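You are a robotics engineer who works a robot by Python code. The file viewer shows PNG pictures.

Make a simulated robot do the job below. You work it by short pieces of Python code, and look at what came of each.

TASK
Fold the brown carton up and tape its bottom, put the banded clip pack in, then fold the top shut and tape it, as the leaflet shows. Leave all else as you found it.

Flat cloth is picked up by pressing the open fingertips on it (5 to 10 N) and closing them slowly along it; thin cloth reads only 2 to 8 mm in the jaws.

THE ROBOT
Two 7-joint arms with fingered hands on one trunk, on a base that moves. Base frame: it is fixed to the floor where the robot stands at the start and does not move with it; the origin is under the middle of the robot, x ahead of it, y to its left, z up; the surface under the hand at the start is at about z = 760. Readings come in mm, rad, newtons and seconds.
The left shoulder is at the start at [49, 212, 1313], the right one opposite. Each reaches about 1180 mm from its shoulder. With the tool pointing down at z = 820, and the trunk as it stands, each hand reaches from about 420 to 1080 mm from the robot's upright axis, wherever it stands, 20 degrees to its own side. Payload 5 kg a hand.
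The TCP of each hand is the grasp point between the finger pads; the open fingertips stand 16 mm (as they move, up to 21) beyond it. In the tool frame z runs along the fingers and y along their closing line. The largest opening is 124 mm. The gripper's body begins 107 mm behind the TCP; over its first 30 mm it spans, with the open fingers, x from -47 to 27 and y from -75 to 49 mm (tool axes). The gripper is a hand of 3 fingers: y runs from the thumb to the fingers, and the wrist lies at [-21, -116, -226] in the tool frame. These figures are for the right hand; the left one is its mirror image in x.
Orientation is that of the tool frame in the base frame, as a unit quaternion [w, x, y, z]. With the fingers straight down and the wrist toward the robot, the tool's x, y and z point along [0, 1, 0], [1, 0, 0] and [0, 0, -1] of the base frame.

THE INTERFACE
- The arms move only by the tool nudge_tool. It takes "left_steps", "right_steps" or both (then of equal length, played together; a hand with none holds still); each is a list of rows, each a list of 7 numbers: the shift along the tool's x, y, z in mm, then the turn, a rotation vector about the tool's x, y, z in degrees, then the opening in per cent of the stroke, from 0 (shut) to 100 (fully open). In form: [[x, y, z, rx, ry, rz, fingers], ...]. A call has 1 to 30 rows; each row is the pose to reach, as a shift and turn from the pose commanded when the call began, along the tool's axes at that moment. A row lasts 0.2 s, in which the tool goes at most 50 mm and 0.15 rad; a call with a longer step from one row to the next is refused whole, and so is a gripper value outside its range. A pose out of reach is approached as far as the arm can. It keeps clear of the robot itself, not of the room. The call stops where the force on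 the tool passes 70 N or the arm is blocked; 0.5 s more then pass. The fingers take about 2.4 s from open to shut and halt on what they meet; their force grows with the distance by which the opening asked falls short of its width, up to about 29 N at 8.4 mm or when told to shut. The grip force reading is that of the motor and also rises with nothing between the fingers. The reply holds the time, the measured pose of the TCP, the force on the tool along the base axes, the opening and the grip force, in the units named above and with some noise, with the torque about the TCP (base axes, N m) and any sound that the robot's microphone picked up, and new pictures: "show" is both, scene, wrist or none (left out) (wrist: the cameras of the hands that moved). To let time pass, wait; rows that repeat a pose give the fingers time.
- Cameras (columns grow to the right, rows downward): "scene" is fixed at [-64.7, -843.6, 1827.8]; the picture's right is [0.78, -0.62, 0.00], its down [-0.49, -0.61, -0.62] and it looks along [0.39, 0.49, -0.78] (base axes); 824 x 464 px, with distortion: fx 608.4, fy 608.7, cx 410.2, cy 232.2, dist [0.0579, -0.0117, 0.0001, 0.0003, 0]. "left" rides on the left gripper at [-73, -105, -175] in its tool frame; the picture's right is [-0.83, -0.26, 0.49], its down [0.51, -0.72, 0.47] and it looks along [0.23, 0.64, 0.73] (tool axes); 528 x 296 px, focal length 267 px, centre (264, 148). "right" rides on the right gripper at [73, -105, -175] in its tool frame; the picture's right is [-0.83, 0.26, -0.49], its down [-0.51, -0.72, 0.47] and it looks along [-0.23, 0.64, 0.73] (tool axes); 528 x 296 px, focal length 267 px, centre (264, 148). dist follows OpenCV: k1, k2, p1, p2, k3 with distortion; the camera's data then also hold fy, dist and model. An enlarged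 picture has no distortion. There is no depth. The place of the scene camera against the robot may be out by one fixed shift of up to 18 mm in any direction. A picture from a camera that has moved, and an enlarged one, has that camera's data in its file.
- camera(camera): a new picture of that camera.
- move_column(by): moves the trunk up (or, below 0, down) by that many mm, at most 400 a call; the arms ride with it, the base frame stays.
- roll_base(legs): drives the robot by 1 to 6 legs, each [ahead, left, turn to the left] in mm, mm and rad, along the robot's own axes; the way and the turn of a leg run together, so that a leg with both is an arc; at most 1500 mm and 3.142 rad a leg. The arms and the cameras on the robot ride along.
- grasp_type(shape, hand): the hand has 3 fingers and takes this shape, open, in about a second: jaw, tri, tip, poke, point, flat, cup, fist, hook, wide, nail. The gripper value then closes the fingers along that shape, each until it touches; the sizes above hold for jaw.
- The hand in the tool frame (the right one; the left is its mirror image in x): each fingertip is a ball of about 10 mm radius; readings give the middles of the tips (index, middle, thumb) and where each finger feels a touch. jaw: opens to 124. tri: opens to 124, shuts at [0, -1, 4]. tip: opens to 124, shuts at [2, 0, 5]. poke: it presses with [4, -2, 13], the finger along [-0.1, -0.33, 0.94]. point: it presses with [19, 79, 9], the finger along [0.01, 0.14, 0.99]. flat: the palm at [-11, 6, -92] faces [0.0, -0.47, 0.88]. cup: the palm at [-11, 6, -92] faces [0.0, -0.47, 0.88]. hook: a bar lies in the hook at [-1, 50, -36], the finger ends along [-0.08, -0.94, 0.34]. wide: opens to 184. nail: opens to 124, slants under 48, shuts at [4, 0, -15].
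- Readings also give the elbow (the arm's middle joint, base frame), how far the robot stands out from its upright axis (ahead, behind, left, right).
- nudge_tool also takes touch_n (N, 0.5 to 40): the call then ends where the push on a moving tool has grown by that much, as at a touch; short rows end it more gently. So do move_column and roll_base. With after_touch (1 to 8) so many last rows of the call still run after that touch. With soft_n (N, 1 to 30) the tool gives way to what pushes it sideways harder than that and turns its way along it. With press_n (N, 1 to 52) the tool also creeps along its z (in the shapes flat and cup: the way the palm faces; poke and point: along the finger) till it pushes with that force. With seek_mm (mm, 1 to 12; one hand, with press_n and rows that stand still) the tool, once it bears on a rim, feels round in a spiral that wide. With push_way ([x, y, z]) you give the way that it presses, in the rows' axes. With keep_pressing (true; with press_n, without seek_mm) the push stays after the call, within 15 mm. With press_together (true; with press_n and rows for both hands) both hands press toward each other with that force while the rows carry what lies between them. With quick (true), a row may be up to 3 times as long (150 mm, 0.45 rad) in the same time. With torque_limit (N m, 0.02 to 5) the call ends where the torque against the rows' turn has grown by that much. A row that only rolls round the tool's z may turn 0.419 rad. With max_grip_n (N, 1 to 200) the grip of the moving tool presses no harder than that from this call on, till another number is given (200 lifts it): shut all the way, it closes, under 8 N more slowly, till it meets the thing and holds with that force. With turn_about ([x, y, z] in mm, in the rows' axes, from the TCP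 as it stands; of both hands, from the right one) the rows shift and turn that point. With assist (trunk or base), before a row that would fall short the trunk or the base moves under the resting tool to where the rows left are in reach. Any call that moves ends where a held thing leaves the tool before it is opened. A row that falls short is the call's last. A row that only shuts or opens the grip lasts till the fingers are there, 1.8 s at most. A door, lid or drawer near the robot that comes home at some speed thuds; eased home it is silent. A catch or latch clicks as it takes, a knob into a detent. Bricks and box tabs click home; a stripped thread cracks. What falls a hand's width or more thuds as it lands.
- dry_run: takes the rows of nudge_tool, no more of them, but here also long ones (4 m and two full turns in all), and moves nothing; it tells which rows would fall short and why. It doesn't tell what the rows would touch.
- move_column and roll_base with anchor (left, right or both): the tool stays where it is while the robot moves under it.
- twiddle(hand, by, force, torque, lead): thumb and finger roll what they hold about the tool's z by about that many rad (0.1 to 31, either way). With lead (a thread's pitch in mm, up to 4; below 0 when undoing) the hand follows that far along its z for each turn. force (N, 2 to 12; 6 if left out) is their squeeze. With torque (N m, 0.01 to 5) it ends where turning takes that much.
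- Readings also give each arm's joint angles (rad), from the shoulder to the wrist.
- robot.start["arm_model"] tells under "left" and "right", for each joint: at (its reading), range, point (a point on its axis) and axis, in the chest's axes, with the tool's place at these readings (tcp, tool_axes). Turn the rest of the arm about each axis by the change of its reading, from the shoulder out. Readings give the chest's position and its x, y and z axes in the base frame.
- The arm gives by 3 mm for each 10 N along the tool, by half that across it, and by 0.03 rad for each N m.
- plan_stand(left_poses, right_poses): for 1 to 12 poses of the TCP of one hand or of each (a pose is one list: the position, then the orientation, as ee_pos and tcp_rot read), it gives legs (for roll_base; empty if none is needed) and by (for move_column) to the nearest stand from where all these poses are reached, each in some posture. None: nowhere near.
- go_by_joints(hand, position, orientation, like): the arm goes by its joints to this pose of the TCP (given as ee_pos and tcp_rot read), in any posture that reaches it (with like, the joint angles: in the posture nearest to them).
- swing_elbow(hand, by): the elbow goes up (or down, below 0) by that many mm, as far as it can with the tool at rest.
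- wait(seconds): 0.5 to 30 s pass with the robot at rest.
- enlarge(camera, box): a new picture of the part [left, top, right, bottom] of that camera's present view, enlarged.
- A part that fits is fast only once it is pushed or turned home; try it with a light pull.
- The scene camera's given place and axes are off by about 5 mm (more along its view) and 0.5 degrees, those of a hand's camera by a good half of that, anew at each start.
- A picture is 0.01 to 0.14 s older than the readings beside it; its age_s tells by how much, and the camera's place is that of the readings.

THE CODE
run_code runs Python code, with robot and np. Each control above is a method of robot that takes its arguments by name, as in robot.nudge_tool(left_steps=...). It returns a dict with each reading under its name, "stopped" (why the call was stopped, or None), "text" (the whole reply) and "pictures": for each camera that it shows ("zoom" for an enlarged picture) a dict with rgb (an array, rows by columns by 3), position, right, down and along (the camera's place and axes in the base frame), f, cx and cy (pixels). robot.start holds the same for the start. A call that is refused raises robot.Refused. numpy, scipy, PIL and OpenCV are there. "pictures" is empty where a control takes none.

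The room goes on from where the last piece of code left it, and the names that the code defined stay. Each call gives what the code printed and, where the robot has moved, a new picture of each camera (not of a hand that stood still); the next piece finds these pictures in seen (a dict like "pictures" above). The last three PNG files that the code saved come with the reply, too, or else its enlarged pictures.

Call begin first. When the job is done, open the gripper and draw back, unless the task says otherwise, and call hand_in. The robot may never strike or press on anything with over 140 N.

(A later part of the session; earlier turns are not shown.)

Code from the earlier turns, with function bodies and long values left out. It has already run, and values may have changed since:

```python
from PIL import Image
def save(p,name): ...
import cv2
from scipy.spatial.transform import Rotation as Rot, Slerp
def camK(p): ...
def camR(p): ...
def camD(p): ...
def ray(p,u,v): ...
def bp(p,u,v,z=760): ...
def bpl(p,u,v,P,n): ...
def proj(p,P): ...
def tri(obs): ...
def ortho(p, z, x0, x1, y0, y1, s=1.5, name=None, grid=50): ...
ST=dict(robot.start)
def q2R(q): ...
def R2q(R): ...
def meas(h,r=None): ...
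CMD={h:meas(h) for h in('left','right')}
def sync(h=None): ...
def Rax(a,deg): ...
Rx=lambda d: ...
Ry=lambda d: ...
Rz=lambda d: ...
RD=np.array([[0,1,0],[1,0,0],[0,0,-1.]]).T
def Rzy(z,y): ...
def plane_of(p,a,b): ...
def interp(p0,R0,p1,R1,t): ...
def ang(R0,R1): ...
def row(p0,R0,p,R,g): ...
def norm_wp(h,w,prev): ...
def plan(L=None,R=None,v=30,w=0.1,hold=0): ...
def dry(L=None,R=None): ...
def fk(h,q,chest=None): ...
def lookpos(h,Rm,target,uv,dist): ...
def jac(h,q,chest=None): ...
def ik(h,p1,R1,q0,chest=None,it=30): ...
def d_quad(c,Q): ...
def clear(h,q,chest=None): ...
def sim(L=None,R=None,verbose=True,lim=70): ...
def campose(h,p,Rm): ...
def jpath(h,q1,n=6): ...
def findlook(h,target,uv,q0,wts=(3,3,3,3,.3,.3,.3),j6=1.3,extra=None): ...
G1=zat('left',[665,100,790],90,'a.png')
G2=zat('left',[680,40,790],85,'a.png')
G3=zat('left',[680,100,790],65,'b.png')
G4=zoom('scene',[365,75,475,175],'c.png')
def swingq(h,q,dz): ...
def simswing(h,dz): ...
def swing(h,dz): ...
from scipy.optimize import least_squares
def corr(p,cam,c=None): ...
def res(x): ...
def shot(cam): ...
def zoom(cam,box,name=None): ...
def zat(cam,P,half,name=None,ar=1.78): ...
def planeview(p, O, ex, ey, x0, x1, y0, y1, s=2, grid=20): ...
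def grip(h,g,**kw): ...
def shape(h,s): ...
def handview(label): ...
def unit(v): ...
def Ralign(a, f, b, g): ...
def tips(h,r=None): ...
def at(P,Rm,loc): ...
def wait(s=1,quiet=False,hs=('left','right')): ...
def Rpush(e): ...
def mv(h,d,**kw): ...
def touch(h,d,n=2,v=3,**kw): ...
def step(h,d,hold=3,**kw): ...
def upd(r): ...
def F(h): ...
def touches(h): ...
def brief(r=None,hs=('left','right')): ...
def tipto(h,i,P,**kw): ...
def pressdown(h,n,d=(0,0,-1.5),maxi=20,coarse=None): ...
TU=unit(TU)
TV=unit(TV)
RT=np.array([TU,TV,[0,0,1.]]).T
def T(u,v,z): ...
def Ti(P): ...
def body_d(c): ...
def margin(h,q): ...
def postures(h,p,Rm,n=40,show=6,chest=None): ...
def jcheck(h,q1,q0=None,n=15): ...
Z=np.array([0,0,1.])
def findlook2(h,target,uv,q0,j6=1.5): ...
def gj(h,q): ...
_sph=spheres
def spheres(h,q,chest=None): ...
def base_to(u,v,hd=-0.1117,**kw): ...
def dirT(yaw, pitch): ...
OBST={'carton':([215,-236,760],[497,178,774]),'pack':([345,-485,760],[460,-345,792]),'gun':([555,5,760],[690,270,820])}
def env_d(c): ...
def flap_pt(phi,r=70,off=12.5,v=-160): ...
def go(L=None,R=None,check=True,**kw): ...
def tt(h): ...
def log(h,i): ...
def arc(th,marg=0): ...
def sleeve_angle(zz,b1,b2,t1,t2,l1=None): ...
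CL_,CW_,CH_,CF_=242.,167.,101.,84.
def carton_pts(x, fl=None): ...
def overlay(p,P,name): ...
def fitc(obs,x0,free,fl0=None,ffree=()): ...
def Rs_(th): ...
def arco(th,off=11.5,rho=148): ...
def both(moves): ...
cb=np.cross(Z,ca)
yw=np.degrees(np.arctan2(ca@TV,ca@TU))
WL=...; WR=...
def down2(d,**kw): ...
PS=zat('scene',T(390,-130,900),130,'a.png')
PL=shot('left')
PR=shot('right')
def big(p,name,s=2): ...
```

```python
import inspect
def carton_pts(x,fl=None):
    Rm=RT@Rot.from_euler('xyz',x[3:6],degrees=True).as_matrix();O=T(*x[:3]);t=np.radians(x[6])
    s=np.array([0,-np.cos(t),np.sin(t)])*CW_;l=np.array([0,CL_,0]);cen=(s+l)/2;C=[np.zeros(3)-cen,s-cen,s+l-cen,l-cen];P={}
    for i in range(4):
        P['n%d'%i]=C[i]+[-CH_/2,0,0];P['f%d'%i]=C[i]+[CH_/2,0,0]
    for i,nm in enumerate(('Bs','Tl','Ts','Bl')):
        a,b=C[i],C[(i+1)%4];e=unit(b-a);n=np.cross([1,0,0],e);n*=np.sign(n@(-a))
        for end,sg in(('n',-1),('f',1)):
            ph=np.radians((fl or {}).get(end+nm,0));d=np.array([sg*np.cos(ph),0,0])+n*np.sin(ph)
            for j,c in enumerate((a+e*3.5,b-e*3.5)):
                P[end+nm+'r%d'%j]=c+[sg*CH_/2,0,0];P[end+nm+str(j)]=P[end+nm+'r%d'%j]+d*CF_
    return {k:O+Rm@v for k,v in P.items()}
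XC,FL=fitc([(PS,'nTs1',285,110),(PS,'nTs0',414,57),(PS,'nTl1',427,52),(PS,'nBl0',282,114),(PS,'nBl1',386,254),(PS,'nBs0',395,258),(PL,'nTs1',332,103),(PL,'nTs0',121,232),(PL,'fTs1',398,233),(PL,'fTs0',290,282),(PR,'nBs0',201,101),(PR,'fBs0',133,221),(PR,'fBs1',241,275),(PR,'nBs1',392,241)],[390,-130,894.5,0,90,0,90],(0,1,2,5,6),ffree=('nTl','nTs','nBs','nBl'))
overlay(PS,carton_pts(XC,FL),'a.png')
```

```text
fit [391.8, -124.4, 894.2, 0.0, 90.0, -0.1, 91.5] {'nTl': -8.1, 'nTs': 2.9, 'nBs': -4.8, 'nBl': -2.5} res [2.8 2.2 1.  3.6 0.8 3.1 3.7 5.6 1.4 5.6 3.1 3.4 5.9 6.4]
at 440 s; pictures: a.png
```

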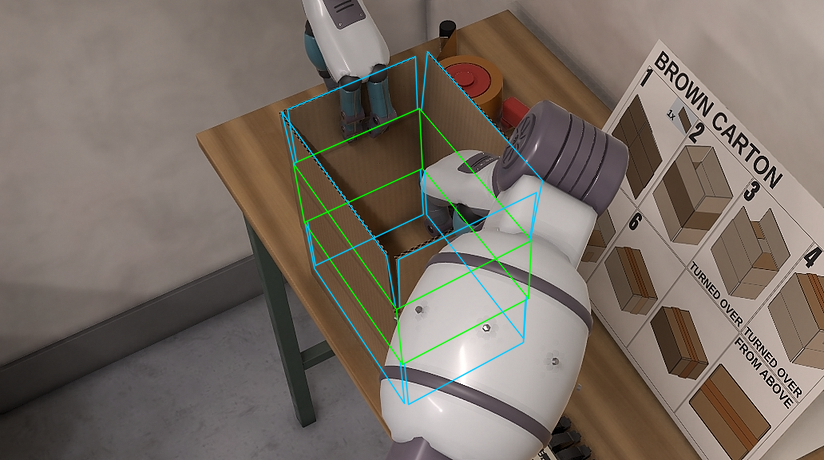

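```python
go(L=(None,None,40),R=(None,None,40),hold=1,quiet=True)
go(L=(CMD['left'][0]+[0,0,85],),R=(CMD['right'][0]+[0,0,85],),v=15,quiet=True)
def fold_pose(hinge,inw,phi,tilt,r=62,off=16.5):
    # hinge: middle of the crease; inw: horizontal inward unit; phi: flap angle from upright; tilt: tool z from straight down toward inward
    a=np.radians(phi);d=Z*np.cos(a)+inw*np.sin(a);n=-inw*np.cos(a)+Z*np.sin(a);t=np.radians(tilt)
    Rm=Rzy(-Z*np.cos(t)+inw*np.sin(t),inw+Z*np.tan(t))
    return (hinge+r*d+n*(off-5)-Rm[:,2]*5,Rm)
Pc=carton_pts(XC,FL);hL=(Pc['n2']+Pc['n3'])/2;hR=(Pc['n0']+Pc['n1'])/2;iw=unit(hR-hL)
phs=[-22,-5,10,25,40,55,70,85,100,112]
tl=lambda p:np.interp(p,[0,90],[42,3])
FL_=[fold_pose(hL,iw,p,tl(p),r=64,off=18) for p in phs];FR_=[fold_pose(hR,-iw,p,tl(p),r=64,off=18) for p in phs]
WL=[(FL_[0][0]+[0,0,70],FL_[0][1],0)]+FL_;WR=[(FR_[0][0]+[0,0,70],FR_[0][1],0)]+FR_
OBST['carton']=([305,-250,760],[478,0,1030]);sim(L=WL,R=WR,lim=100)
```

```text
left rows 25 err 0.2 q [ 1.53  0.72 -1.29  1.41  1.88 -1.15 -1.06] elbow [  76.  295. 1179.] {'carton': (-30, 'knuckle', 24)}
right rows 25 err 0.2 q [ 1.24  0.34 -0.77  1.38  1.36 -1.43 -0.87] elbow [  -6. -549. 1048.] {'carton': (-30, 'knuckle', 24)}
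arm-arm (-29, 'knuckle', 'knuckle', 23)
at 444 s; pictures: scene, right, left
```

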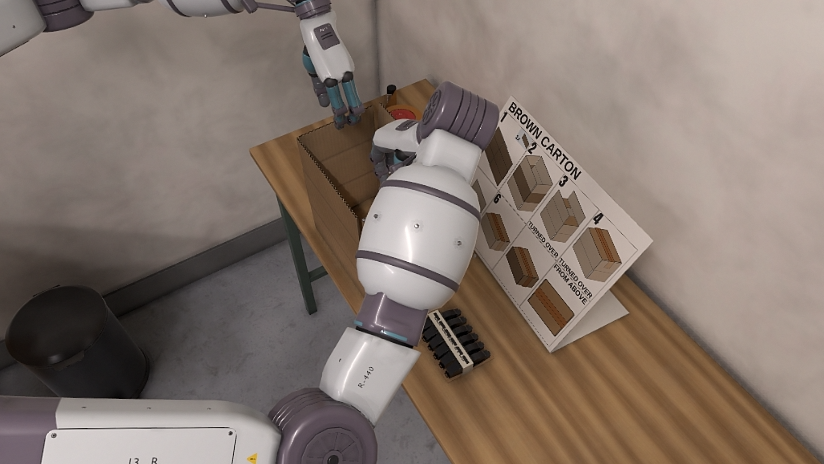

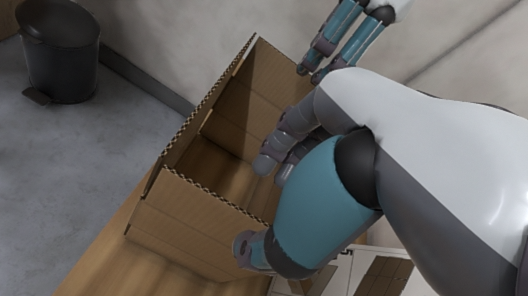

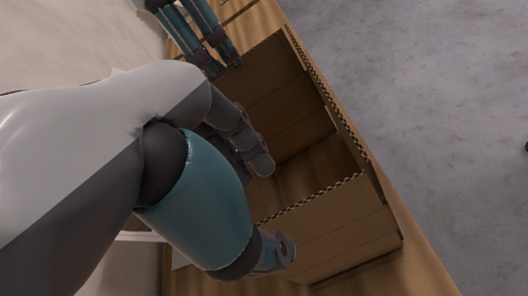

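```python
tl=lambda p:np.interp(p,[0,90],[42,18])
FL_=[fold_pose(hL,iw,p,tl(p),r=62,off=18) for p in phs];FR_=[fold_pose(hR,-iw,p,tl(p),r=62,off=18) for p in phs]
WL=[(FL_[0][0]+[0,0,70],FL_[0][1],0)];WR=[(FR_[0][0]+[0,0,70],FR_[0][1],0)]
sim(L=WL+FL_,R=WR+FR_,lim=0)
go(L=WL,R=WR,hold=3,quiet=True,max_grip_n=10);go(L=FL_[:1],R=FR_[:1],v=15,touch_n=4,quiet=True)
for k in range(1,6):
    go(L=FL_[k],R=FR_[k],v=6,w=.05,hold=2,quiet=True);print(phs[k],Ti(F('left')).round(1),Ti(F('right')).round(1),tt('left'),tt('right'))
    if max(np.linalg.norm(F('left')),np.linalg.norm(F('right')))>10: break
PS=zat('scene',T(390,-130,900),130,'a.png')
```

```text
left rows 20 err 0.3 q [ 1.4   0.74 -1.16  1.35  2.1  -1.12 -1.27] elbow [  53.  309. 1144.] {'carton': (-27, 'knuckle', 19)}
right rows 20 err 0.4 q [ 1.13  0.35 -0.63  1.37  1.52 -1.35 -1.02] elbow [ -36. -554. 1014.] {'carton': (-27, 'knuckle', 19)}
arm-arm (26, 'knuckle', 'knuckle', 18)
-5 [-0.3 -0.  -0.3] [ 0.2 -0.2  0. ] None [None, [407.0, -248.0, 1027.0], None]
10 [0.9 1.8 0.3] [ 0.3 -2.5 -0.3] [None, [408.0, -18.0, 1028.0], None] [None, [409.0, -230.0, 1027.0], None]
25 [0.1 4.1 0.8] [-0.4 -4.2  0.4] None None
40 [0.3 4.2 1. ] [-0.3 -4.4  1.1] None None
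55 [0.4 3.1 2.1] [-0.2 -3.3  1.4] None None
at 456 s; pictures: scene, right, left, a.png
```

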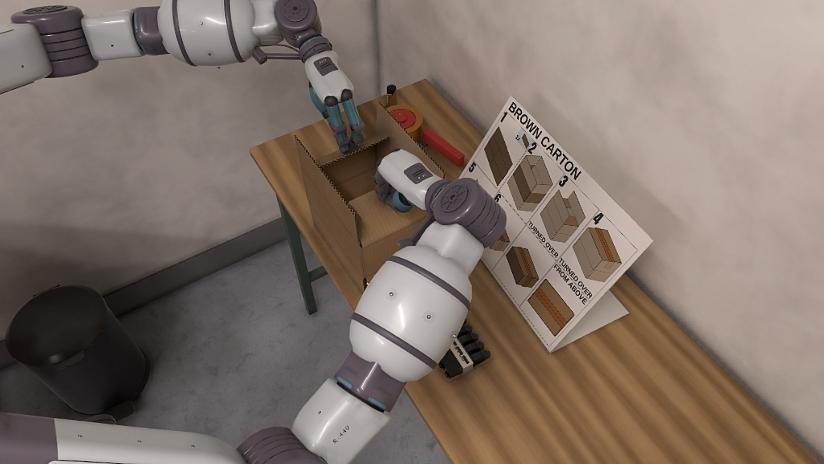

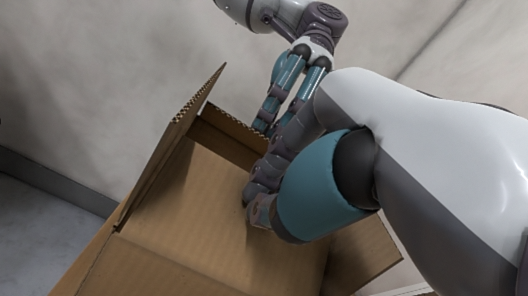

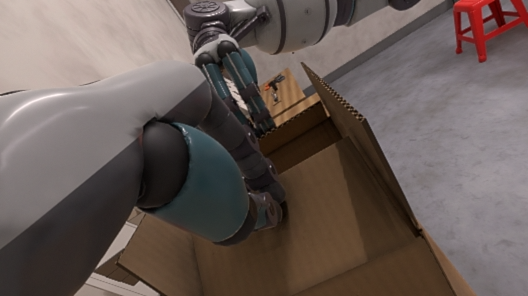

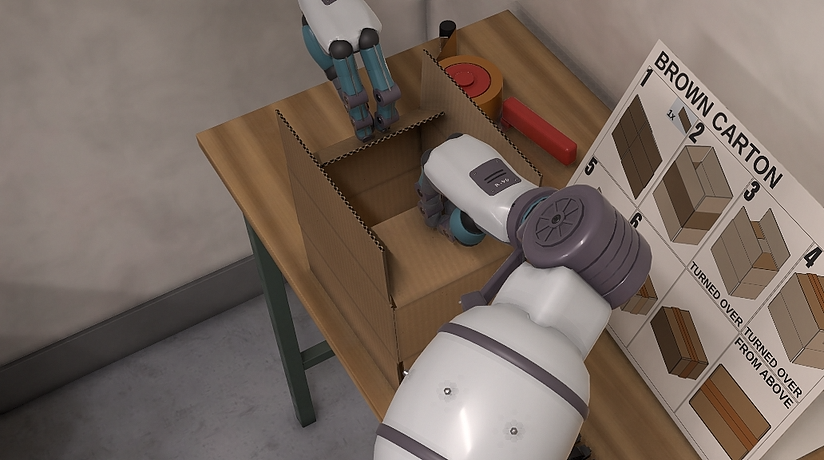

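```python
for k in range(6,10):
    go(L=FL_[k],R=FR_[k],v=6,w=.05,hold=2,quiet=True);print(phs[k],Ti(F('left')).round(1),Ti(F('right')).round(1),tt('left'),tt('right'))
    if max(np.linalg.norm(F('left')),np.linalg.norm(F('right')))>9: break
P1=zat('scene',T(390,-130,900),130,'a.png')
go(L=FL_[8:3:-1]+[(FL_[4][0]+[0,0,25],)],R=FR_[8:3:-1]+[(FR_[4][0]+[0,0,25],)],v=12,hold=2,quiet=True)
PS=zat('scene',T(390,-130,900),130,'b.png')
```

```text
70 [1.2 3.  3.6] [-0.6 -3.   3.5] None None
85 [0.2 1.5 3.2] [-0.3 -1.6  3.4] None None
100 [0.3 0.7 3.1] [-0.1 -0.7  3.3] None None
112 [-0.3 -0.2  3.4] [-0.2  0.1  2.8] None None
at 466 s; pictures: scene, right, left, a.png, b.png
```

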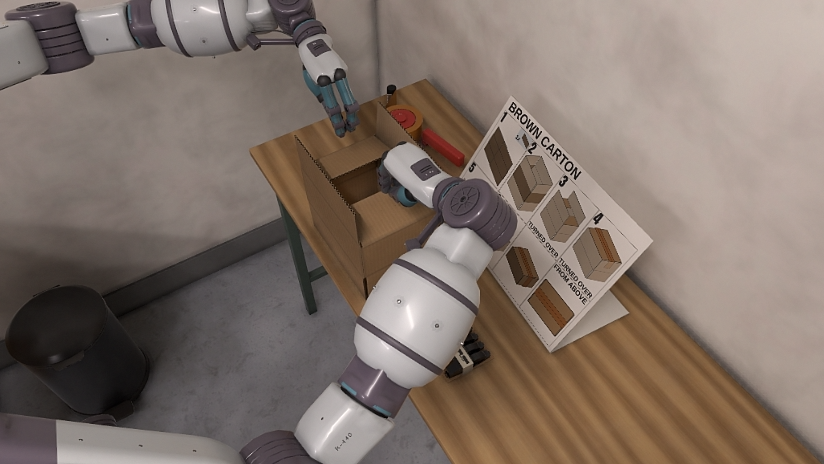

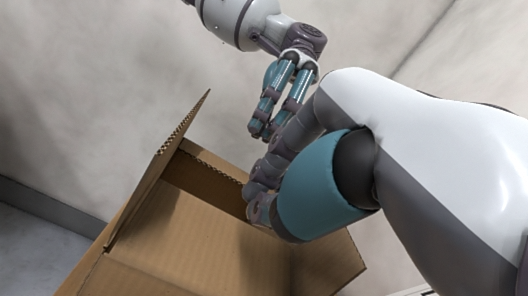

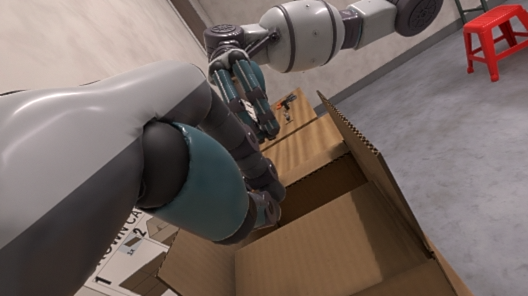

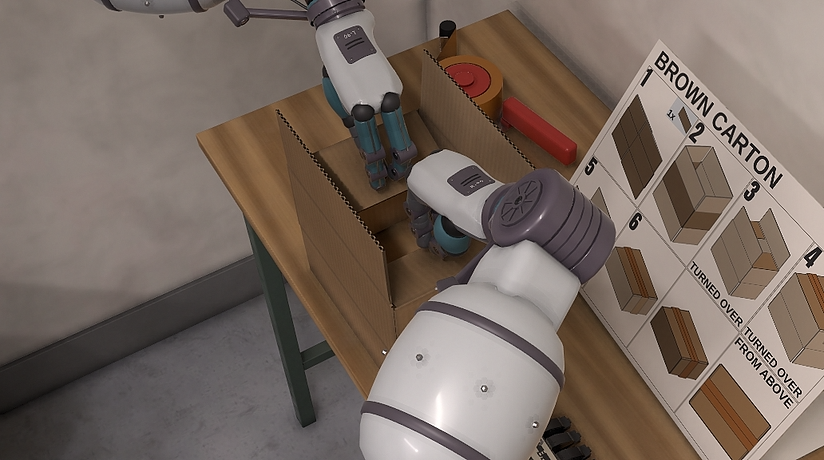

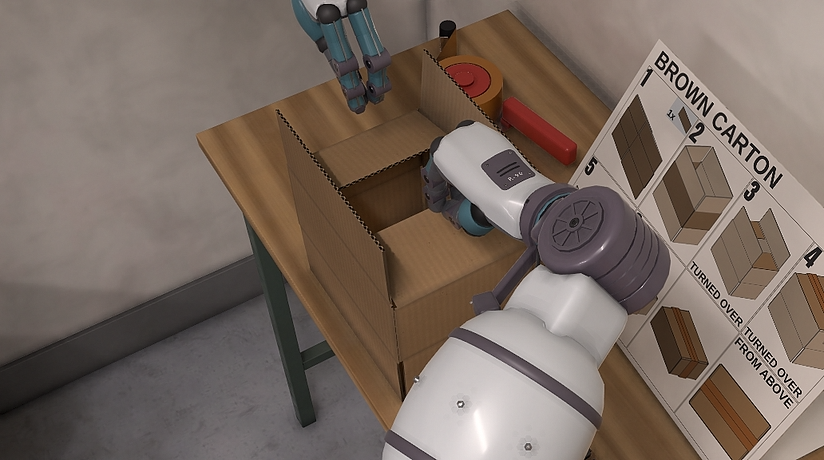

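```python
PL=shot('left');PR=shot('right')
FL.update(nTs=80,nBs=80)
XC,FL=fitc([(PS,'nBl0',277,110),(PS,'nBl1',383,248),(PS,'nTl1',424,50),(PS,'nTsr1',314,154),(PS,'nTsr0',415,110),(PS,'nTs1',339,190),(PS,'nBsr0',396,306),(PS,'nBlr1',390,302),(PR,'nBs0',162,179),(PL,'nTs1',372,180),(PR,'nBl0',210,88),(PL,'nBl1',318,91),(PR,'nTl0',367,269)],XC,(0,1,5,6),FL,ffree=('nTl','nTs','nBs','nBl'))
overlay(PS,carton_pts(XC,FL),'a.png')
print(fitc([(P1,'nTs1',357,211)],XC,(),FL,ffree=('nTs',)))
```

```text
fit [396.9, -121.9, 894.2, 0.0, 90.0, -0.8, 91.5] {'nTl': -4.8, 'nTs': 76.8, 'nBs': 75.6, 'nBl': -5.8} res [ 4.2  4.9  3.8 17.   7.9  8.5  5.6  6.2  1.7  7.1  5.6  5.5  5.4]
fit [396.9, -121.9, 894.2, 0.0, 90.0, -0.8, 91.5] {'nTl': -4.8, 'nTs': 98.8, 'nBs': 75.6, 'nBl': -5.8} res [24.5]
(array([ 396.865, -121.918,  894.157,    0.   ,   90.   ,   -0.751,   91.512]), {'nTl': np.float64(-4.802894804464605), 'nTs': np.float64(98.84745346969824), 'nBs': np.float64(75.59779835275936), 'nBl': np.float64(-5.821733168345018)})
at 468 s; pictures: a.png
```

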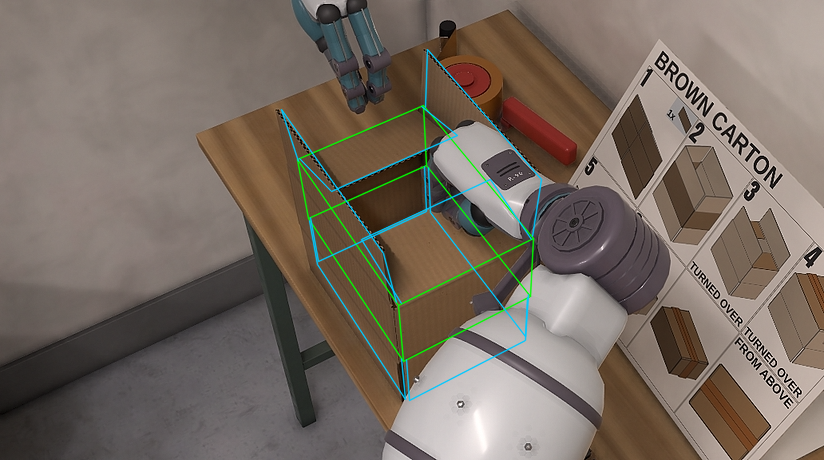

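```python
ph2=[55,70,85,100,112,122]
tl=lambda p:np.interp(p,[0,90,122],[42,18,14])
FL_=[fold_pose(hL+[3,0,0],iw,p,tl(p),r=62,off=18) for p in ph2];FR_=[fold_pose(hR+[3,0,0],-iw,p,tl(p),r=62,off=18) for p in ph2]
go(L=FL_,R=FR_,v=7,w=.05,hold=4,touch_n=9)
go(L=FL_[4::-1]+[(FL_[0][0]+[0,0,75],)],R=FR_[4::-1]+[(FR_[0][0]+[0,0,75],)],v=12,hold=1,quiet=True)
WR=[(T(330,-420,1090),Rz(20)@Ry(-25)@RT@RD)];sim(R=WR,lim=60);go(R=WR,quiet=True)
PS=zat('scene',T(390,-130,900),130,'b.png')
```

```text
left p [ 384.5 -106.5  928.9] z [-0.03 -0.24 -0.97] y [-0.11 -0.96  0.24] F [ 0.02 -0.41  3.58] T [-0.01, 0.04, -0.02] w 0.0 g 10.0 err [-1.1 -1.5  1.2] touch None
right p [ 371.4 -230.   929.2] z [ 0.03  0.24 -0.97] y [0.11 0.96 0.24] F [-0.1   1.08  3.16] T [0.03, 0.03, -0.03] w 0.2 g 9.4 err [ 0.  -0.3  1.5] touch None
right rows 13 err 0.0 q [ 0.74  0.75 -0.21  2.18  0.74 -1.16  0.32] elbow [-229. -707.  998.] {'carton': (25, 'tip', 0)}
at 483 s; pictures: scene, right, left, b.png
```

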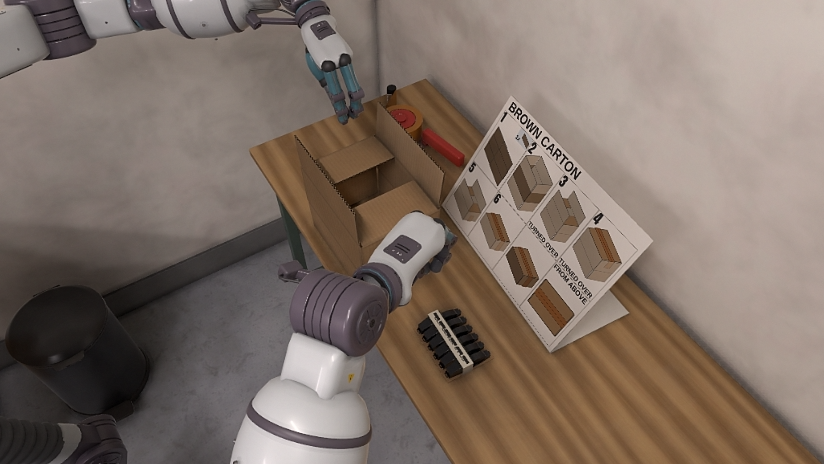

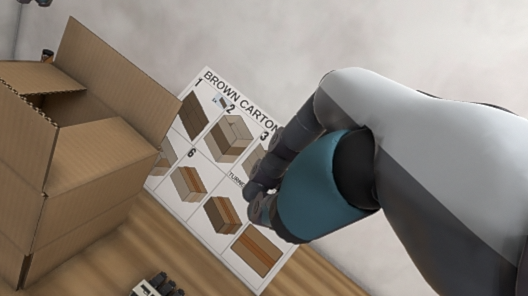

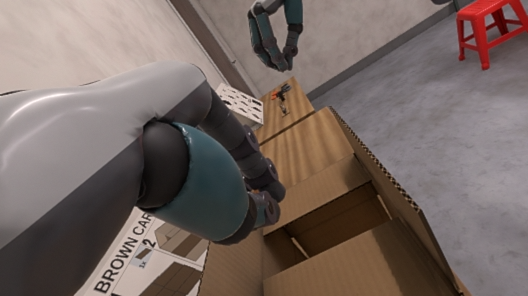

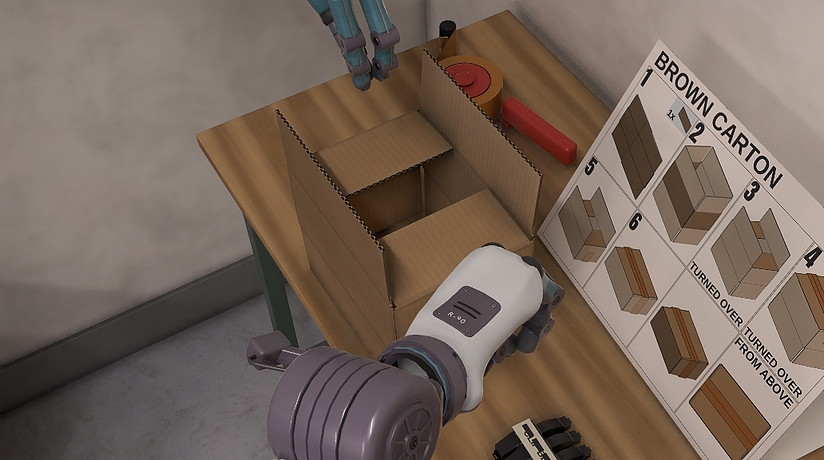

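```python
PR=shot('right')
obs=[(PS,'nBl0',277,110),(PS,'nBl1',383,248),(PS,'nTl1',424,50),(PS,'nTl0',542,175),(PS,'nTs0',453,149),(PS,'nBs1',487,189),(PS,'nTsr0',415,110),(PS,'nBsr0',396,306),(PR,'nBl1',57,126),(PR,'nTl1',70,16),(PR,'nTl0',183,104),(PR,'nBs1',119,116),(PR,'n0',45,195),(PR,'n1',159,151),(PR,'f0',28,256),(PR,'fBs0',25,290),(PR,'nTs0',86,89)]
def f(y):
    global CL_,CW_,CH_,CF_
    CL_,CW_,CH_,CF_=y[8:12];x=[y[0],y[1],760+CF_+CH_/2,0,90,y[2],y[3]];P=carton_pts(x,dict(nTl=y[4],nTs=y[5],nBs=y[6],nBl=y[7]));r=[]
    for p,k,u,v in obs: o,d=ray(p,u,v);r+=list(np.cross(d,P[k]-o))
    return r
s=least_squares(f,[396,-122,0,91,-5,85,85,-5,242,167,101,84]);f(s.x);print(s.x.round(1),np.linalg.norm(np.reshape(s.fun,(-1,3)),axis=1).round(1))
y=s.x;XC=np.array([y[0],y[1],760+CF_+CH_/2,0,90,y[2],y[3]]);FL=dict(nTl=y[4],nTs=y[5],nBs=y[6],nBl=y[7]);overlay(PS,carton_pts(XC,FL),'a.png')
GL1=corr(G1,'left');GL2=corr(G2,'left');GS=corr(G4,'scene')
ims=[planeview(p,[0,0,z],-TV,-TU,-290,110,-760,-540,2.2,20) for p,z in((GS,813.5),(GL1,813.5))]
Image.fromarray(np.vstack(ims)).save('b.png')
```

```text
[ 389.9 -123.8    0.9   89.3   -7.2   84.8   88.    -2.   239.5  168.3  100.6   86. ] [1.4 1.9 0.7 2.2 0.7 1.2 0.2 2.6 1.2 0.6 1.1 1.  0.9 2.  1.6 3.5 1. ]
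at 485 s; pictures: a.png, b.png
```

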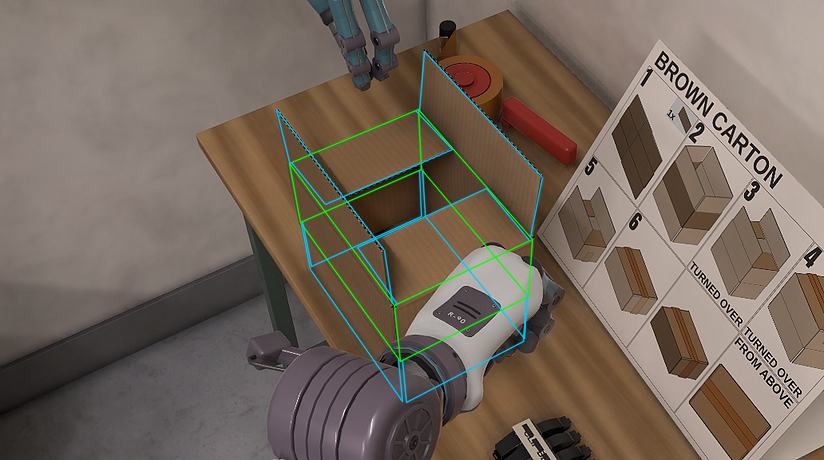

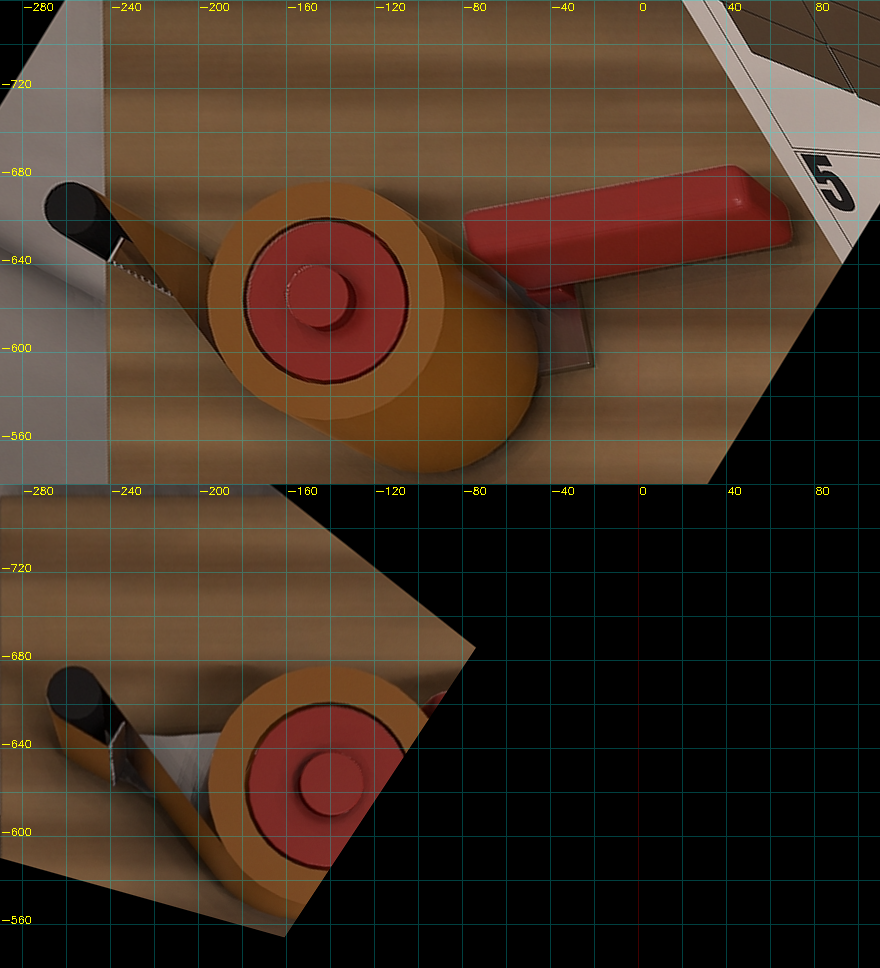

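```python
OBST['carton']=([300,-248,760],[487,0,1034])
Rg=Rz(9)@RT@RD
WL=[(T(400,20,1120),CMD['left'][1],100),(T(520,110,1050),Rz(-30)@RT@RD,100),(T(655,70,900),Rg,100)]
sim(L=WL,R=(None,),lim=100)
q=ik('left',T(655,35,792),Rg,ST['left_joint angles'])[0];postures('left',T(655,35,792),Rg);print()
```

```text
left rows 25 err 0.0 q [ 1.68  0.45 -1.53  0.79  1.06 -0.84  0.7 ] elbow [ 139.  175. 1213.] {'wallB': (81, 'knuckle', 24), 'carton': (33, 'tip', 0), 'gun': (64, 'tip', 24)}
right rows 25 err 0.0 q [ 0.74  0.75 -0.22  2.18  0.74 -1.16  0.32] elbow [-230. -707. 1000.] {}
arm-arm (343, 'knuckle', 'knuckle', 0)
[1.5, 0.29, -1.3, 0.56, 0.87, -0.75, 0.62] margin 0.52 elbow [ 130.  102. 1138.] env 81 body 275
[1.38, 0.21, -0.72, 0.56, 0.45, -0.85, 0.44] margin 0.52 elbow [ 114.   77. 1097.] env 81 body 252
[1.32, 0.12, -0.33, 0.56, 0.16, -0.89, 0.3] margin 0.52 elbow [ 105.   48. 1078.] env 82 body 238
[1.46, 0.27, -1.13, 0.56, -2.4, 0.79, -2.57] margin 0.43 elbow [ 125.   97. 1125.] env 81 body 269
[1.31, 0.01, 0.07, 0.56, -0.14, -0.88, 0.15] margin 0.41 elbow [ 100.   11. 1073.] env 81 body 229
[1.36, -0.13, 0.61, 0.56, -0.55, -0.83, -0.05] margin 0.27 elbow [ 101.  -38. 1089.] env 81 body 232
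at 485 s; pictures: none, as the robot has not moved
```

```python
go(L=(T(370,0,1120),None,100),R=(T(220,-480,1090),),quiet=True,max_grip_n=200)
base_to(-255,-140)
WL=[(T(540,110,1060),Rz(-30)@RT@RD),(T(655,75,900),Rg)]
sim(L=WL,R=(None,),lim=100)
```

```text
base [-256. -137.    0.] [-269.3, -107.6, -0.119] None [-241.2, -111.9, 1320.2]
left rows 21 err 0.0 q [ 1.6   0.64 -1.48  1.33  0.8  -1.04  1.04] elbow [ 216.  308. 1196.] {'wallL': (61, 'elbow', 6), 'wallB': (73, 'tip', 20), 'carton': (57, 'cam', 19), 'gun': (67, 'tip', 20)}
right rows 21 err 0.0 q [ 0.36  0.91  0.11  2.39  0.87 -1.08  0.33] elbow [-248. -707. 1024.] {}
arm-arm (410, 'tip', 'knuckle', 0)
at 491 s; pictures: scene, left
```

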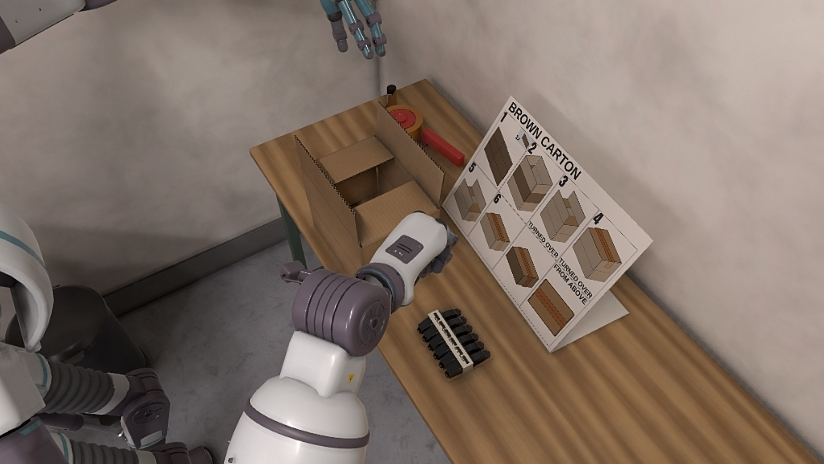

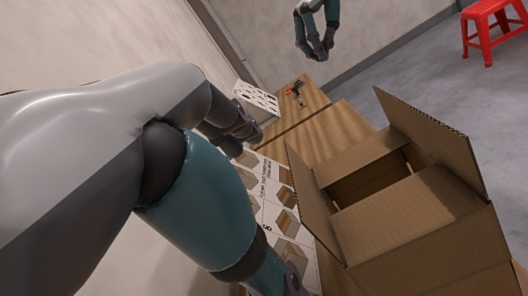

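```python
go(L=WL,v=25,hold=1)
H1=zat('left',T(660,20,790),75,'a.png');H2=zat('scene',T(650,40,790),40,'b.png')
```

```text
left p [658.6   2.9 899.2] z [-0.  0. -1.] y [ 1.    0.05 -0.  ] F [-0.4  1.2 -0.7] T [-0.03, 0.02, 0.04] w 119.3 g 0.0 err [-0.7  1.4 -0.8] touch None
at 496 s; pictures: scene, left, a.png, b.png
```

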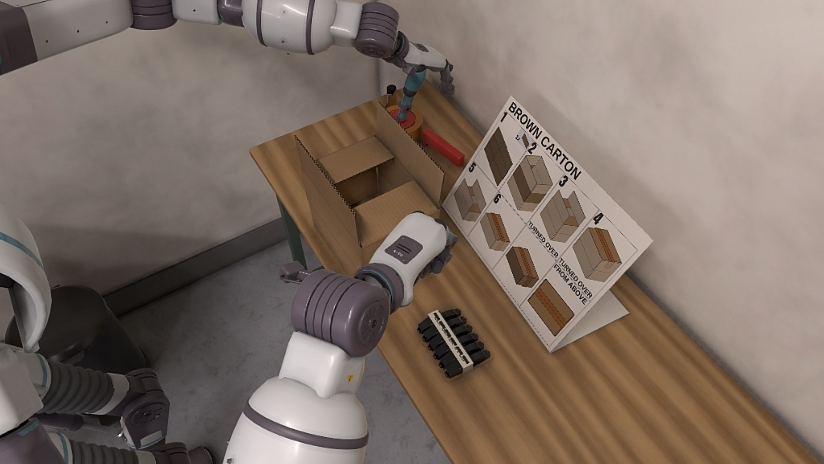

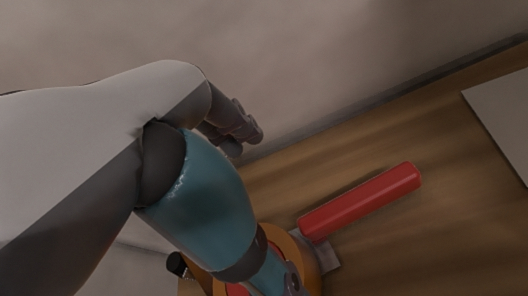

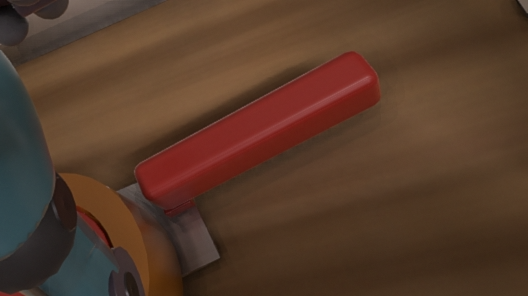

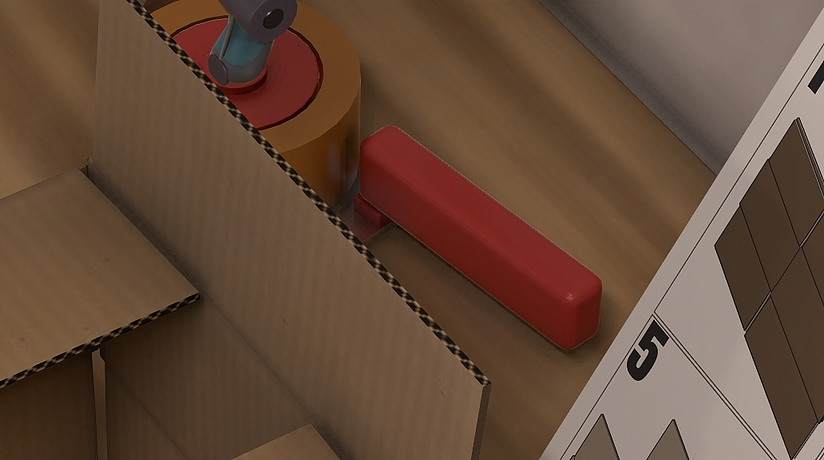

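```python
sil=[(H2,(395,127),(598,277)),(H2,(364,196),(563,349)),(H2,(602,288),(599,330)),(H2,(361,147),(359,188)),(H2,(364,140),(383,127)),(H2,(573,349),(596,335)),
     (H1,(140,163),(349,53)),(H1,(170,208),(377,103)),(H1,(358,53),(376,71)),(H1,(135,170),(141,192)),(G3_:=corr(G3,'left'),(456,63),(527,33))]
import itertools
def hbox(y,r=4):
    R_=RT@Rz(y[3]);return np.array([T(*y[:3])+R_@(np.array(s)*(np.array([y[5],y[4],y[6]])/2-r)) for s in itertools.product((-1,1),repeat=3)])
def f(y):
    B=hbox(y);c=B.mean(0);r=[]
    for p,a,b in sil:
        for t in(a,b):
            o,n=plane_of(p,a,b);n=n*np.sign(n@(o+0-c) if False else -(n@(c-o)))
            d=(B-o)@n;uv=proj(p,B);w=np.argsort(-d)[:2];k=w[np.argmin(np.linalg.norm(uv[w]-np.array(t),axis=1))];r.append(d[k]+4)
    return r
s=least_squares(f,[655,0,789,9,128,22,30]);print(s.x.round(1),np.round(s.fun,1));HB=s.x
```

```text
[670.1  22.6 790.8  10.1 131.3  -3.6  31.6] [-0.5 -0.8  0.7  0.3 -0.1 -0.6  1.   0.6  0.4 -0.1  0.3 -0.1  0.3  0.6 -1.4 -0.8  0.7 -0.3 -0.1 -1.3  0.5  0.5]
at 496 s; pictures: none, as the robot has not moved
```

```python
Rg=Rz(10.1)@RT@RD;hd=Rg[:,0];HC=T(670.1,22.6,790.5);gp=HC+38*hd+[0,0,3.5]
WL=[(gp+[0,0,60],Rg,48),(gp,Rg,48)];sim(L=WL,lim=60)
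go(L=WL[:1],hold=3,quiet=True);e=meas('left')[0]-CMD['left'][0];print(e)
go(L=(gp-e*[1,1,0],),v=8,touch_n=5,hold=2)
go(L=(None,None,0),hold=5,max_grip_n=200);print(ST['left_fingertips'],ST['left_touch'])
H2=zat('scene',T(650,80,810),60,'b.png')
```

```text
left rows 5 err 0.0 q [ 1.48  0.54 -1.48  1.16  0.7  -0.93  1.08] elbow [ 217.  266. 1141.] {'table': (18, 'tip', 4), 'carton': (32, 'wrist', 4), 'gun': (-11, 'tip', 3)}
[ 1.41   1.134 -1.8  ]
left p [665.7 -16.  793.4] z [-0. -0. -1.] y [ 1.    0.06 -0.  ] F [0.17 0.02 0.05] T [-0.02, 0.05, -0.03] w 59.8 g 0.0 err [ 1.1 -0.5 -0.6] touch None
left p [665.9 -15.7 793.1] z [-0.  0. -1.] y [1.   0.07 0.  ] F [-0.1   0.1  -0.02] T [-0.02, -0.06, 0.04] w 18.1 g 29.2 err [ 1.3 -0.2 -0.9] touch [[679.2, -24.5, 788.5], [677.8, -0.7, 789.1], [656.1, -15.9, 789.6]]
[[-9.6, 18.7, 5.3], [14.2, 19.7, 3.5], [0.2, -17.1, 3.5]] [[-9.7, 12.7, 4.6], [14.2, 12.9, 4.0], [0.4, -9.8, 3.5]]
at 505 s; pictures: scene, left, b.png
```

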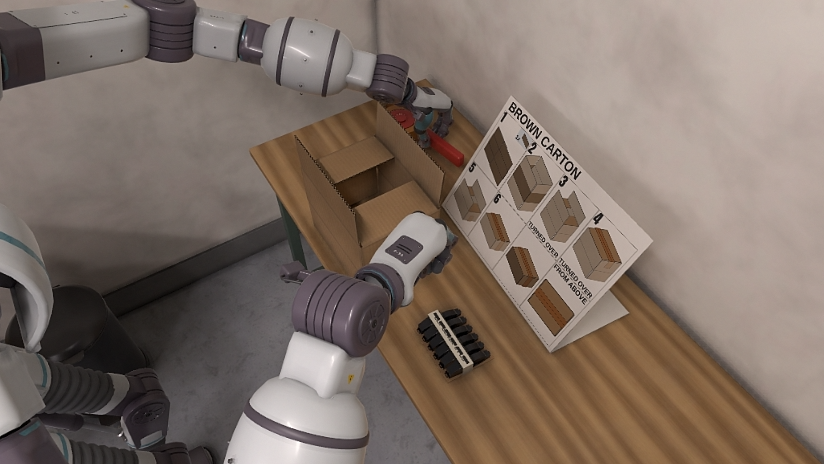

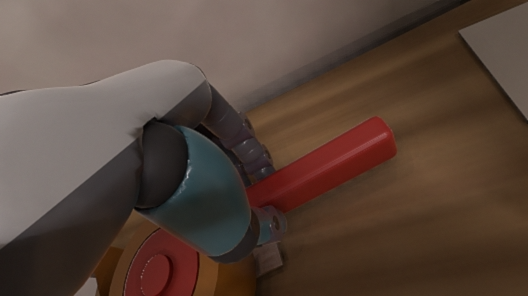

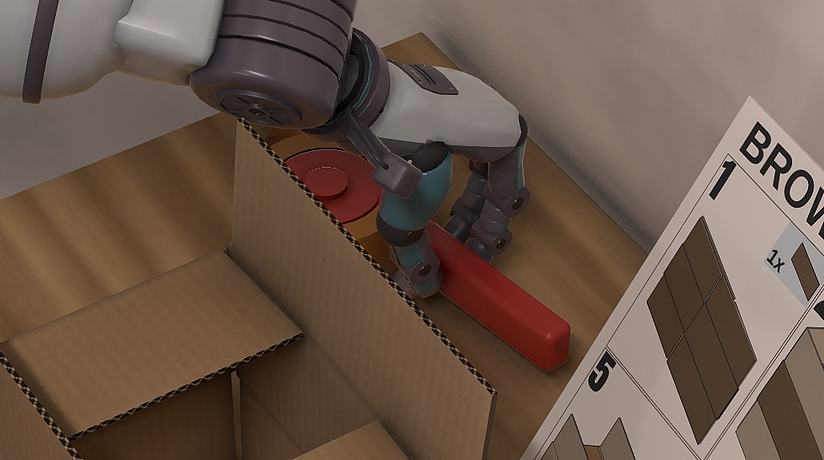

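```python
A0=zat('left',T(670,20,790),60)
for i in range(5):
    step('left',[0,0,5],hold=2);print(meas('left')[0][2],F('left'),ST['left_wrist_torque'],ST['left_touch'])
wait(3,hs=('left',));print(ST['left_touch'])
H2=zat('scene',T(650,80,810),60,'b.png')
```

```text
797.2 [-0.33  0.33 -2.86] [-0.11, -0.11, 0.06] [[-8.8, 12.3, 5.1], [14.5, 13.4, 3.5], [0.2, -8.5, 2.9]]
803.9 [-0.06  0.31 -3.06] [-0.12, -0.13, 0.02] [[-8.7, 11.8, 4.9], [14.1, 12.6, 4.2], [0.7, -9.8, 2.8]]
809.4 [-0.06  0.17 -3.56] [-0.1, -0.12, 0.0] [[-8.8, 11.8, 5.2], [15.6, 12.5, 3.3], [0.2, -10.2, 3.1]]
813.8 [-0.15  0.35 -3.21] [-0.19, -0.13, 0.0] [[-8.3, 11.7, 5.0], [15.1, 13.0, 3.6], [-0.1, -9.8, 3.5]]
819.6 [ 0.02  0.25 -3.42] [-0.19, -0.11, 0.01] [[-8.6, 12.1, 4.6], [15.0, 12.6, 3.7], [-0.1, -9.5, 2.9]]
left p [666.  -14.4 819.4] z [-0. -0. -1.] y [ 1.    0.06 -0.  ] F [ 0.12 -0.01 -3.53] T [-0.15, -0.11, -0.05] w 17.1 g 28.9 err [1.4 1.1 0.4] touch [[678.4, -20.5, 814.3], [677.6, 1.8, 814.7], [655.7, -14.7, 816.1]]
[[-6.8, 12.0, 5.1], [15.5, 12.6, 4.6], [0.4, -10.3, 3.3]]
at 512 s; pictures: scene, left, b.png
```

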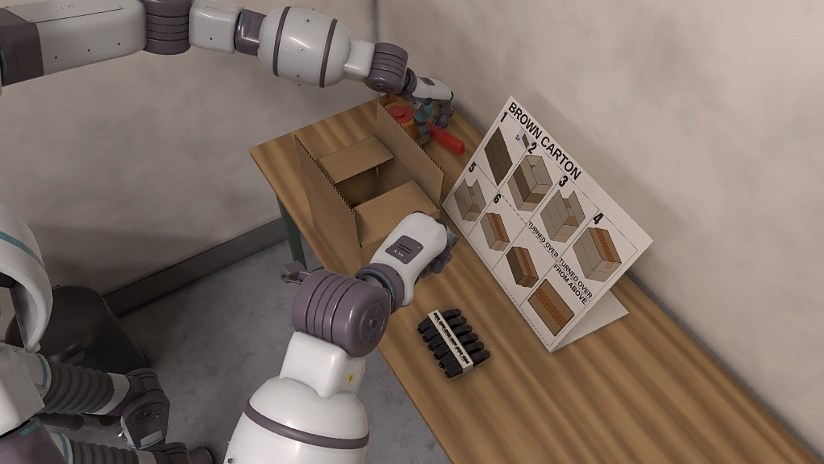

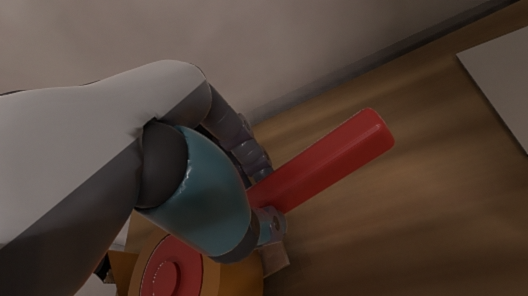

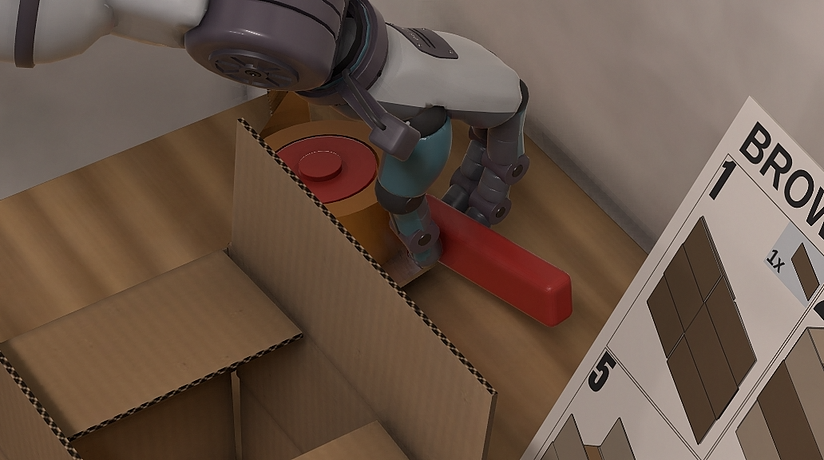

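```python
GUN0=(T(665.5,257,788.7),np.array([TV,-TU,Z]).T)
GP={'rol':[0,0,25],'rolb':[0,0,-25],'hub':[-116,42,30],'hubb':[-116,42,-29],'teeth':[-16,24.5,25],'teethb':[-16,24.5,-25],'hend':[-299,-16.1,2],'hfront':[-170,6.9,2]}
def rel(A,B): return (A[1].T@(B[0]-A[0]),A[1].T@B[1])
def comp(A,B): return (A[0]+A[1]@B[0],A[1]@B[1])
def inv(A): return (-A[1].T@A[0],A[1].T)
GRASP0=(np.array([665.9,-15.7,793.1]),Rg.copy())
TG0=rel(GRASP0,GUN0);TG=TG0;print(TG)
def gunpose(P,d,al):
    a=np.radians(al);b=d*np.cos(a)+Z*np.sin(a);up=-d*np.sin(a)+Z*np.cos(a);return (np.array(P,float),np.array([-b,up,np.cross(-b,up)]).T)
def toolfor(G): return comp(G,inv(TG))
def gunnow(h='left'): return comp(meas(h),TG)
def gun_lines():
    c=lambda cx,cy,r,z:[[cx+r*np.cos(t),cy+r*np.sin(t),z] for t in np.linspace(0,2*np.pi,33)]
    hb=np.array([.9845,.1754,0]);hn=np.array([-.1754,.9845,0]);H=np.array([-234.4,-4.6,2])
    L=[c(0,0,12,25),c(0,0,12,-25),c(-116,42,54,25),c(-116,42,54,-25),c(-116,42,14,30),[[-16,24.5,25],[-16,24.5,-25]]]
    for z in(-15,15): L.append([H+a*65.5*hb+b*11*hn+[0,0,z] for a,b in((1,1),(1,-1),(-1,-1),(-1,1),(1,1))])
    return [np.array(l,float) for l in L]
def gun_overlay(p,G,name,P=None):
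    im=np.asarray(p['rgb']).astype('uint8').copy()
    for l in gun_lines(): cv2.polylines(im,[np.clip(proj(p,G[0]+l@G[1].T),-5000,5000).round().astype(np.int32)],False,(0,255,0),1,cv2.LINE_AA)
    if P: overlay(dict(p,rgb=im),P,name)
    else: Image.fromarray(im).save(name)
def fitgun(obs,G0,wp=0.05,wr=10):
    def G(y): return (G0[0]+y[:3],Rot.from_rotvec(y[3:]).as_matrix()@G0[1])
    def f(y):
        g=G(y);r=[]
        for p,k,u,v in obs: o,d=ray(p,u,v);r+=list(np.cross(d,g[0]+g[1]@np.array(GP[k],float)-o))
        grip_=np.array([-197,2,2.]);r+=list(0.5*(g[0]+g[1]@grip_-G0[0]-G0[1]@grip_));return r+list(y[3:]*wr)
    s=least_squares(f,np.zeros(6));g=G(s.x);print('gun shift(uvz)',Ti(s.x[:3]).round(1),'rot(gun axes)',np.degrees(G0[1].T@s.x[3:]).round(1),'res',np.linalg.norm(s.fun[:-6].reshape(-1,3),axis=1).round(1));return g
dtr=dirT(30,0)
Gt=gunpose(T(420,130,860),dtr,45);tp=toolfor(Gt);print(Ti(tp[0]),tp[1].T@RT)
postures('left',*tp);print(ST['left_joint angles'])
```

```text
(array([194.932,  36.756,   4.4  ]), array([[ 0.985,  0.175,  0.   ],
       [ 0.175, -0.985,  0.   ],
       [ 0.   ,  0.   , -1.   ]]))
[ 538.043  203.233 1001.675] [[-0.71  -0.41  -0.572]
 [ 0.495  0.286 -0.82 ]
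 [ 0.5   -0.866  0.   ]]
[0.6, 0.69, -0.03, 1.68, -1.86, 0.99, -1.33] margin 0.83 elbow [-31. 384. 968.] env 141 body 260
[0.64, 0.89, -0.25, 1.68, 1.42, -0.78, 1.87] margin 0.83 elbow [ -30.  445. 1030.] env 81 body 320
[0.75, 0.12, 0.51, 1.68, -2.31, 1.55, -1.66] margin 0.46 elbow [ 29. 145. 894.] env 199 body 76
[0.82, 0.0, 0.63, 1.68, 0.71, -1.65, 1.38] margin 0.36 elbow [ 54.  90. 905.] env 199 body 73
[0.96, 1.16, -0.84, 1.68, 1.69, -0.44, 1.88] margin 0.83 elbow [  -4.  505. 1153.] env 18 body 384
[1.72, 1.23, -1.82, 1.68, -0.76, 0.17, -1.72] margin 0.74 elbow [  39.  512. 1269.] env 7 body 401
[1.511, 0.562, -1.477, 1.206, 0.721, -0.958, 1.086]
at 512 s; pictures: none, as the robot has not moved
```

```python
HELD={'left':True,'right':False}
GS_=[('roller',[0,0,12],18),('roller',[0,0,-12],18),('gplate',[-45,30,0],30),('roll',[-116,42,0],60),('gplate',[-185,45,-25],20),('handle',[-240,-5,2],19),('handle',[-288,-14,2],19)]
def spheres(h,q,chest=None):
    out=_sph(h,q,chest);p,Rm,_,_=fk(h,q,chest)
    out+=[('tip',p+Rm@np.array(t),11) for t in ST[h+'_fingertips']]
    if HELD[h]:
        G=comp((p,Rm),TG);out+=[(n,G[0]+G[1]@np.array(c,float),r) for n,c,r in GS_]
    return out
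OBST.pop('gun',None)
Gt=gunpose(T(390,120,900),dirT(10,0),35);tp=toolfor(Gt);print(Ti(tp[0]))
W1=[(T(640,85,900),Rg),(T(600,130,1000),Rg)]
Q=sim(L=W1,lim=100);q1=Q['left'][-1];q2,e=ik('left',*tp,[0.64,0.8,-0.25,1.68,1.42,-0.78,1.87]);print(q2,e)
W2=[fk('left',q1+(q2-q1)*t)[:2] for t in np.linspace(0,1,7)[1:]];print([Ti(w[0]).round().tolist() for w in W2]);sim(L=W1+W2,R=(None,),lim=100)
```

```text
[ 548.121  152.349 1015.412]
left rows 9 err 0.0 q [ 1.67  0.84 -1.41  1.59  0.87 -1.18  1.03] elbow [ 178.  386. 1238.] {'wallB': (80, 'knuckle', 0), 'table': (15, 'roll', 0), 'leaf': (83, 'handle', 0), 'carton': (37, 'wrist', 0)}
[ 0.903  0.803 -0.371  1.446  1.697 -1.175  1.609] 0.03480352761777809
[[587.0, 101.0, 987.0], [575.0, 82.0, 983.0], [566.0, 76.0, 986.0], [560.0, 85.0, 994.0], [555.0, 111.0, 1005.0], [548.0, 152.0, 1015.0]]
left rows 33 err 0.0 q [ 1.19  1.03 -0.95  1.45  2.08 -0.88  1.5 ] elbow [  65.  464. 1151.] {'wallL': (52, 'elbow', 32), 'wallB': (80, 'knuckle', 0), 'table': (15, 'roll', 0), 'leaf': (83, 'handle', 0), 'carton': (37, 'wrist', 0)}
right rows 33 err 0.0 q [ 0.36  0.91  0.12  2.39  0.88 -1.08  0.33] elbow [-249. -706. 1024.] {}
arm-arm (421, 'cam', 'tip', 0)
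at 512 s; pictures: none, as the robot has not moved
```

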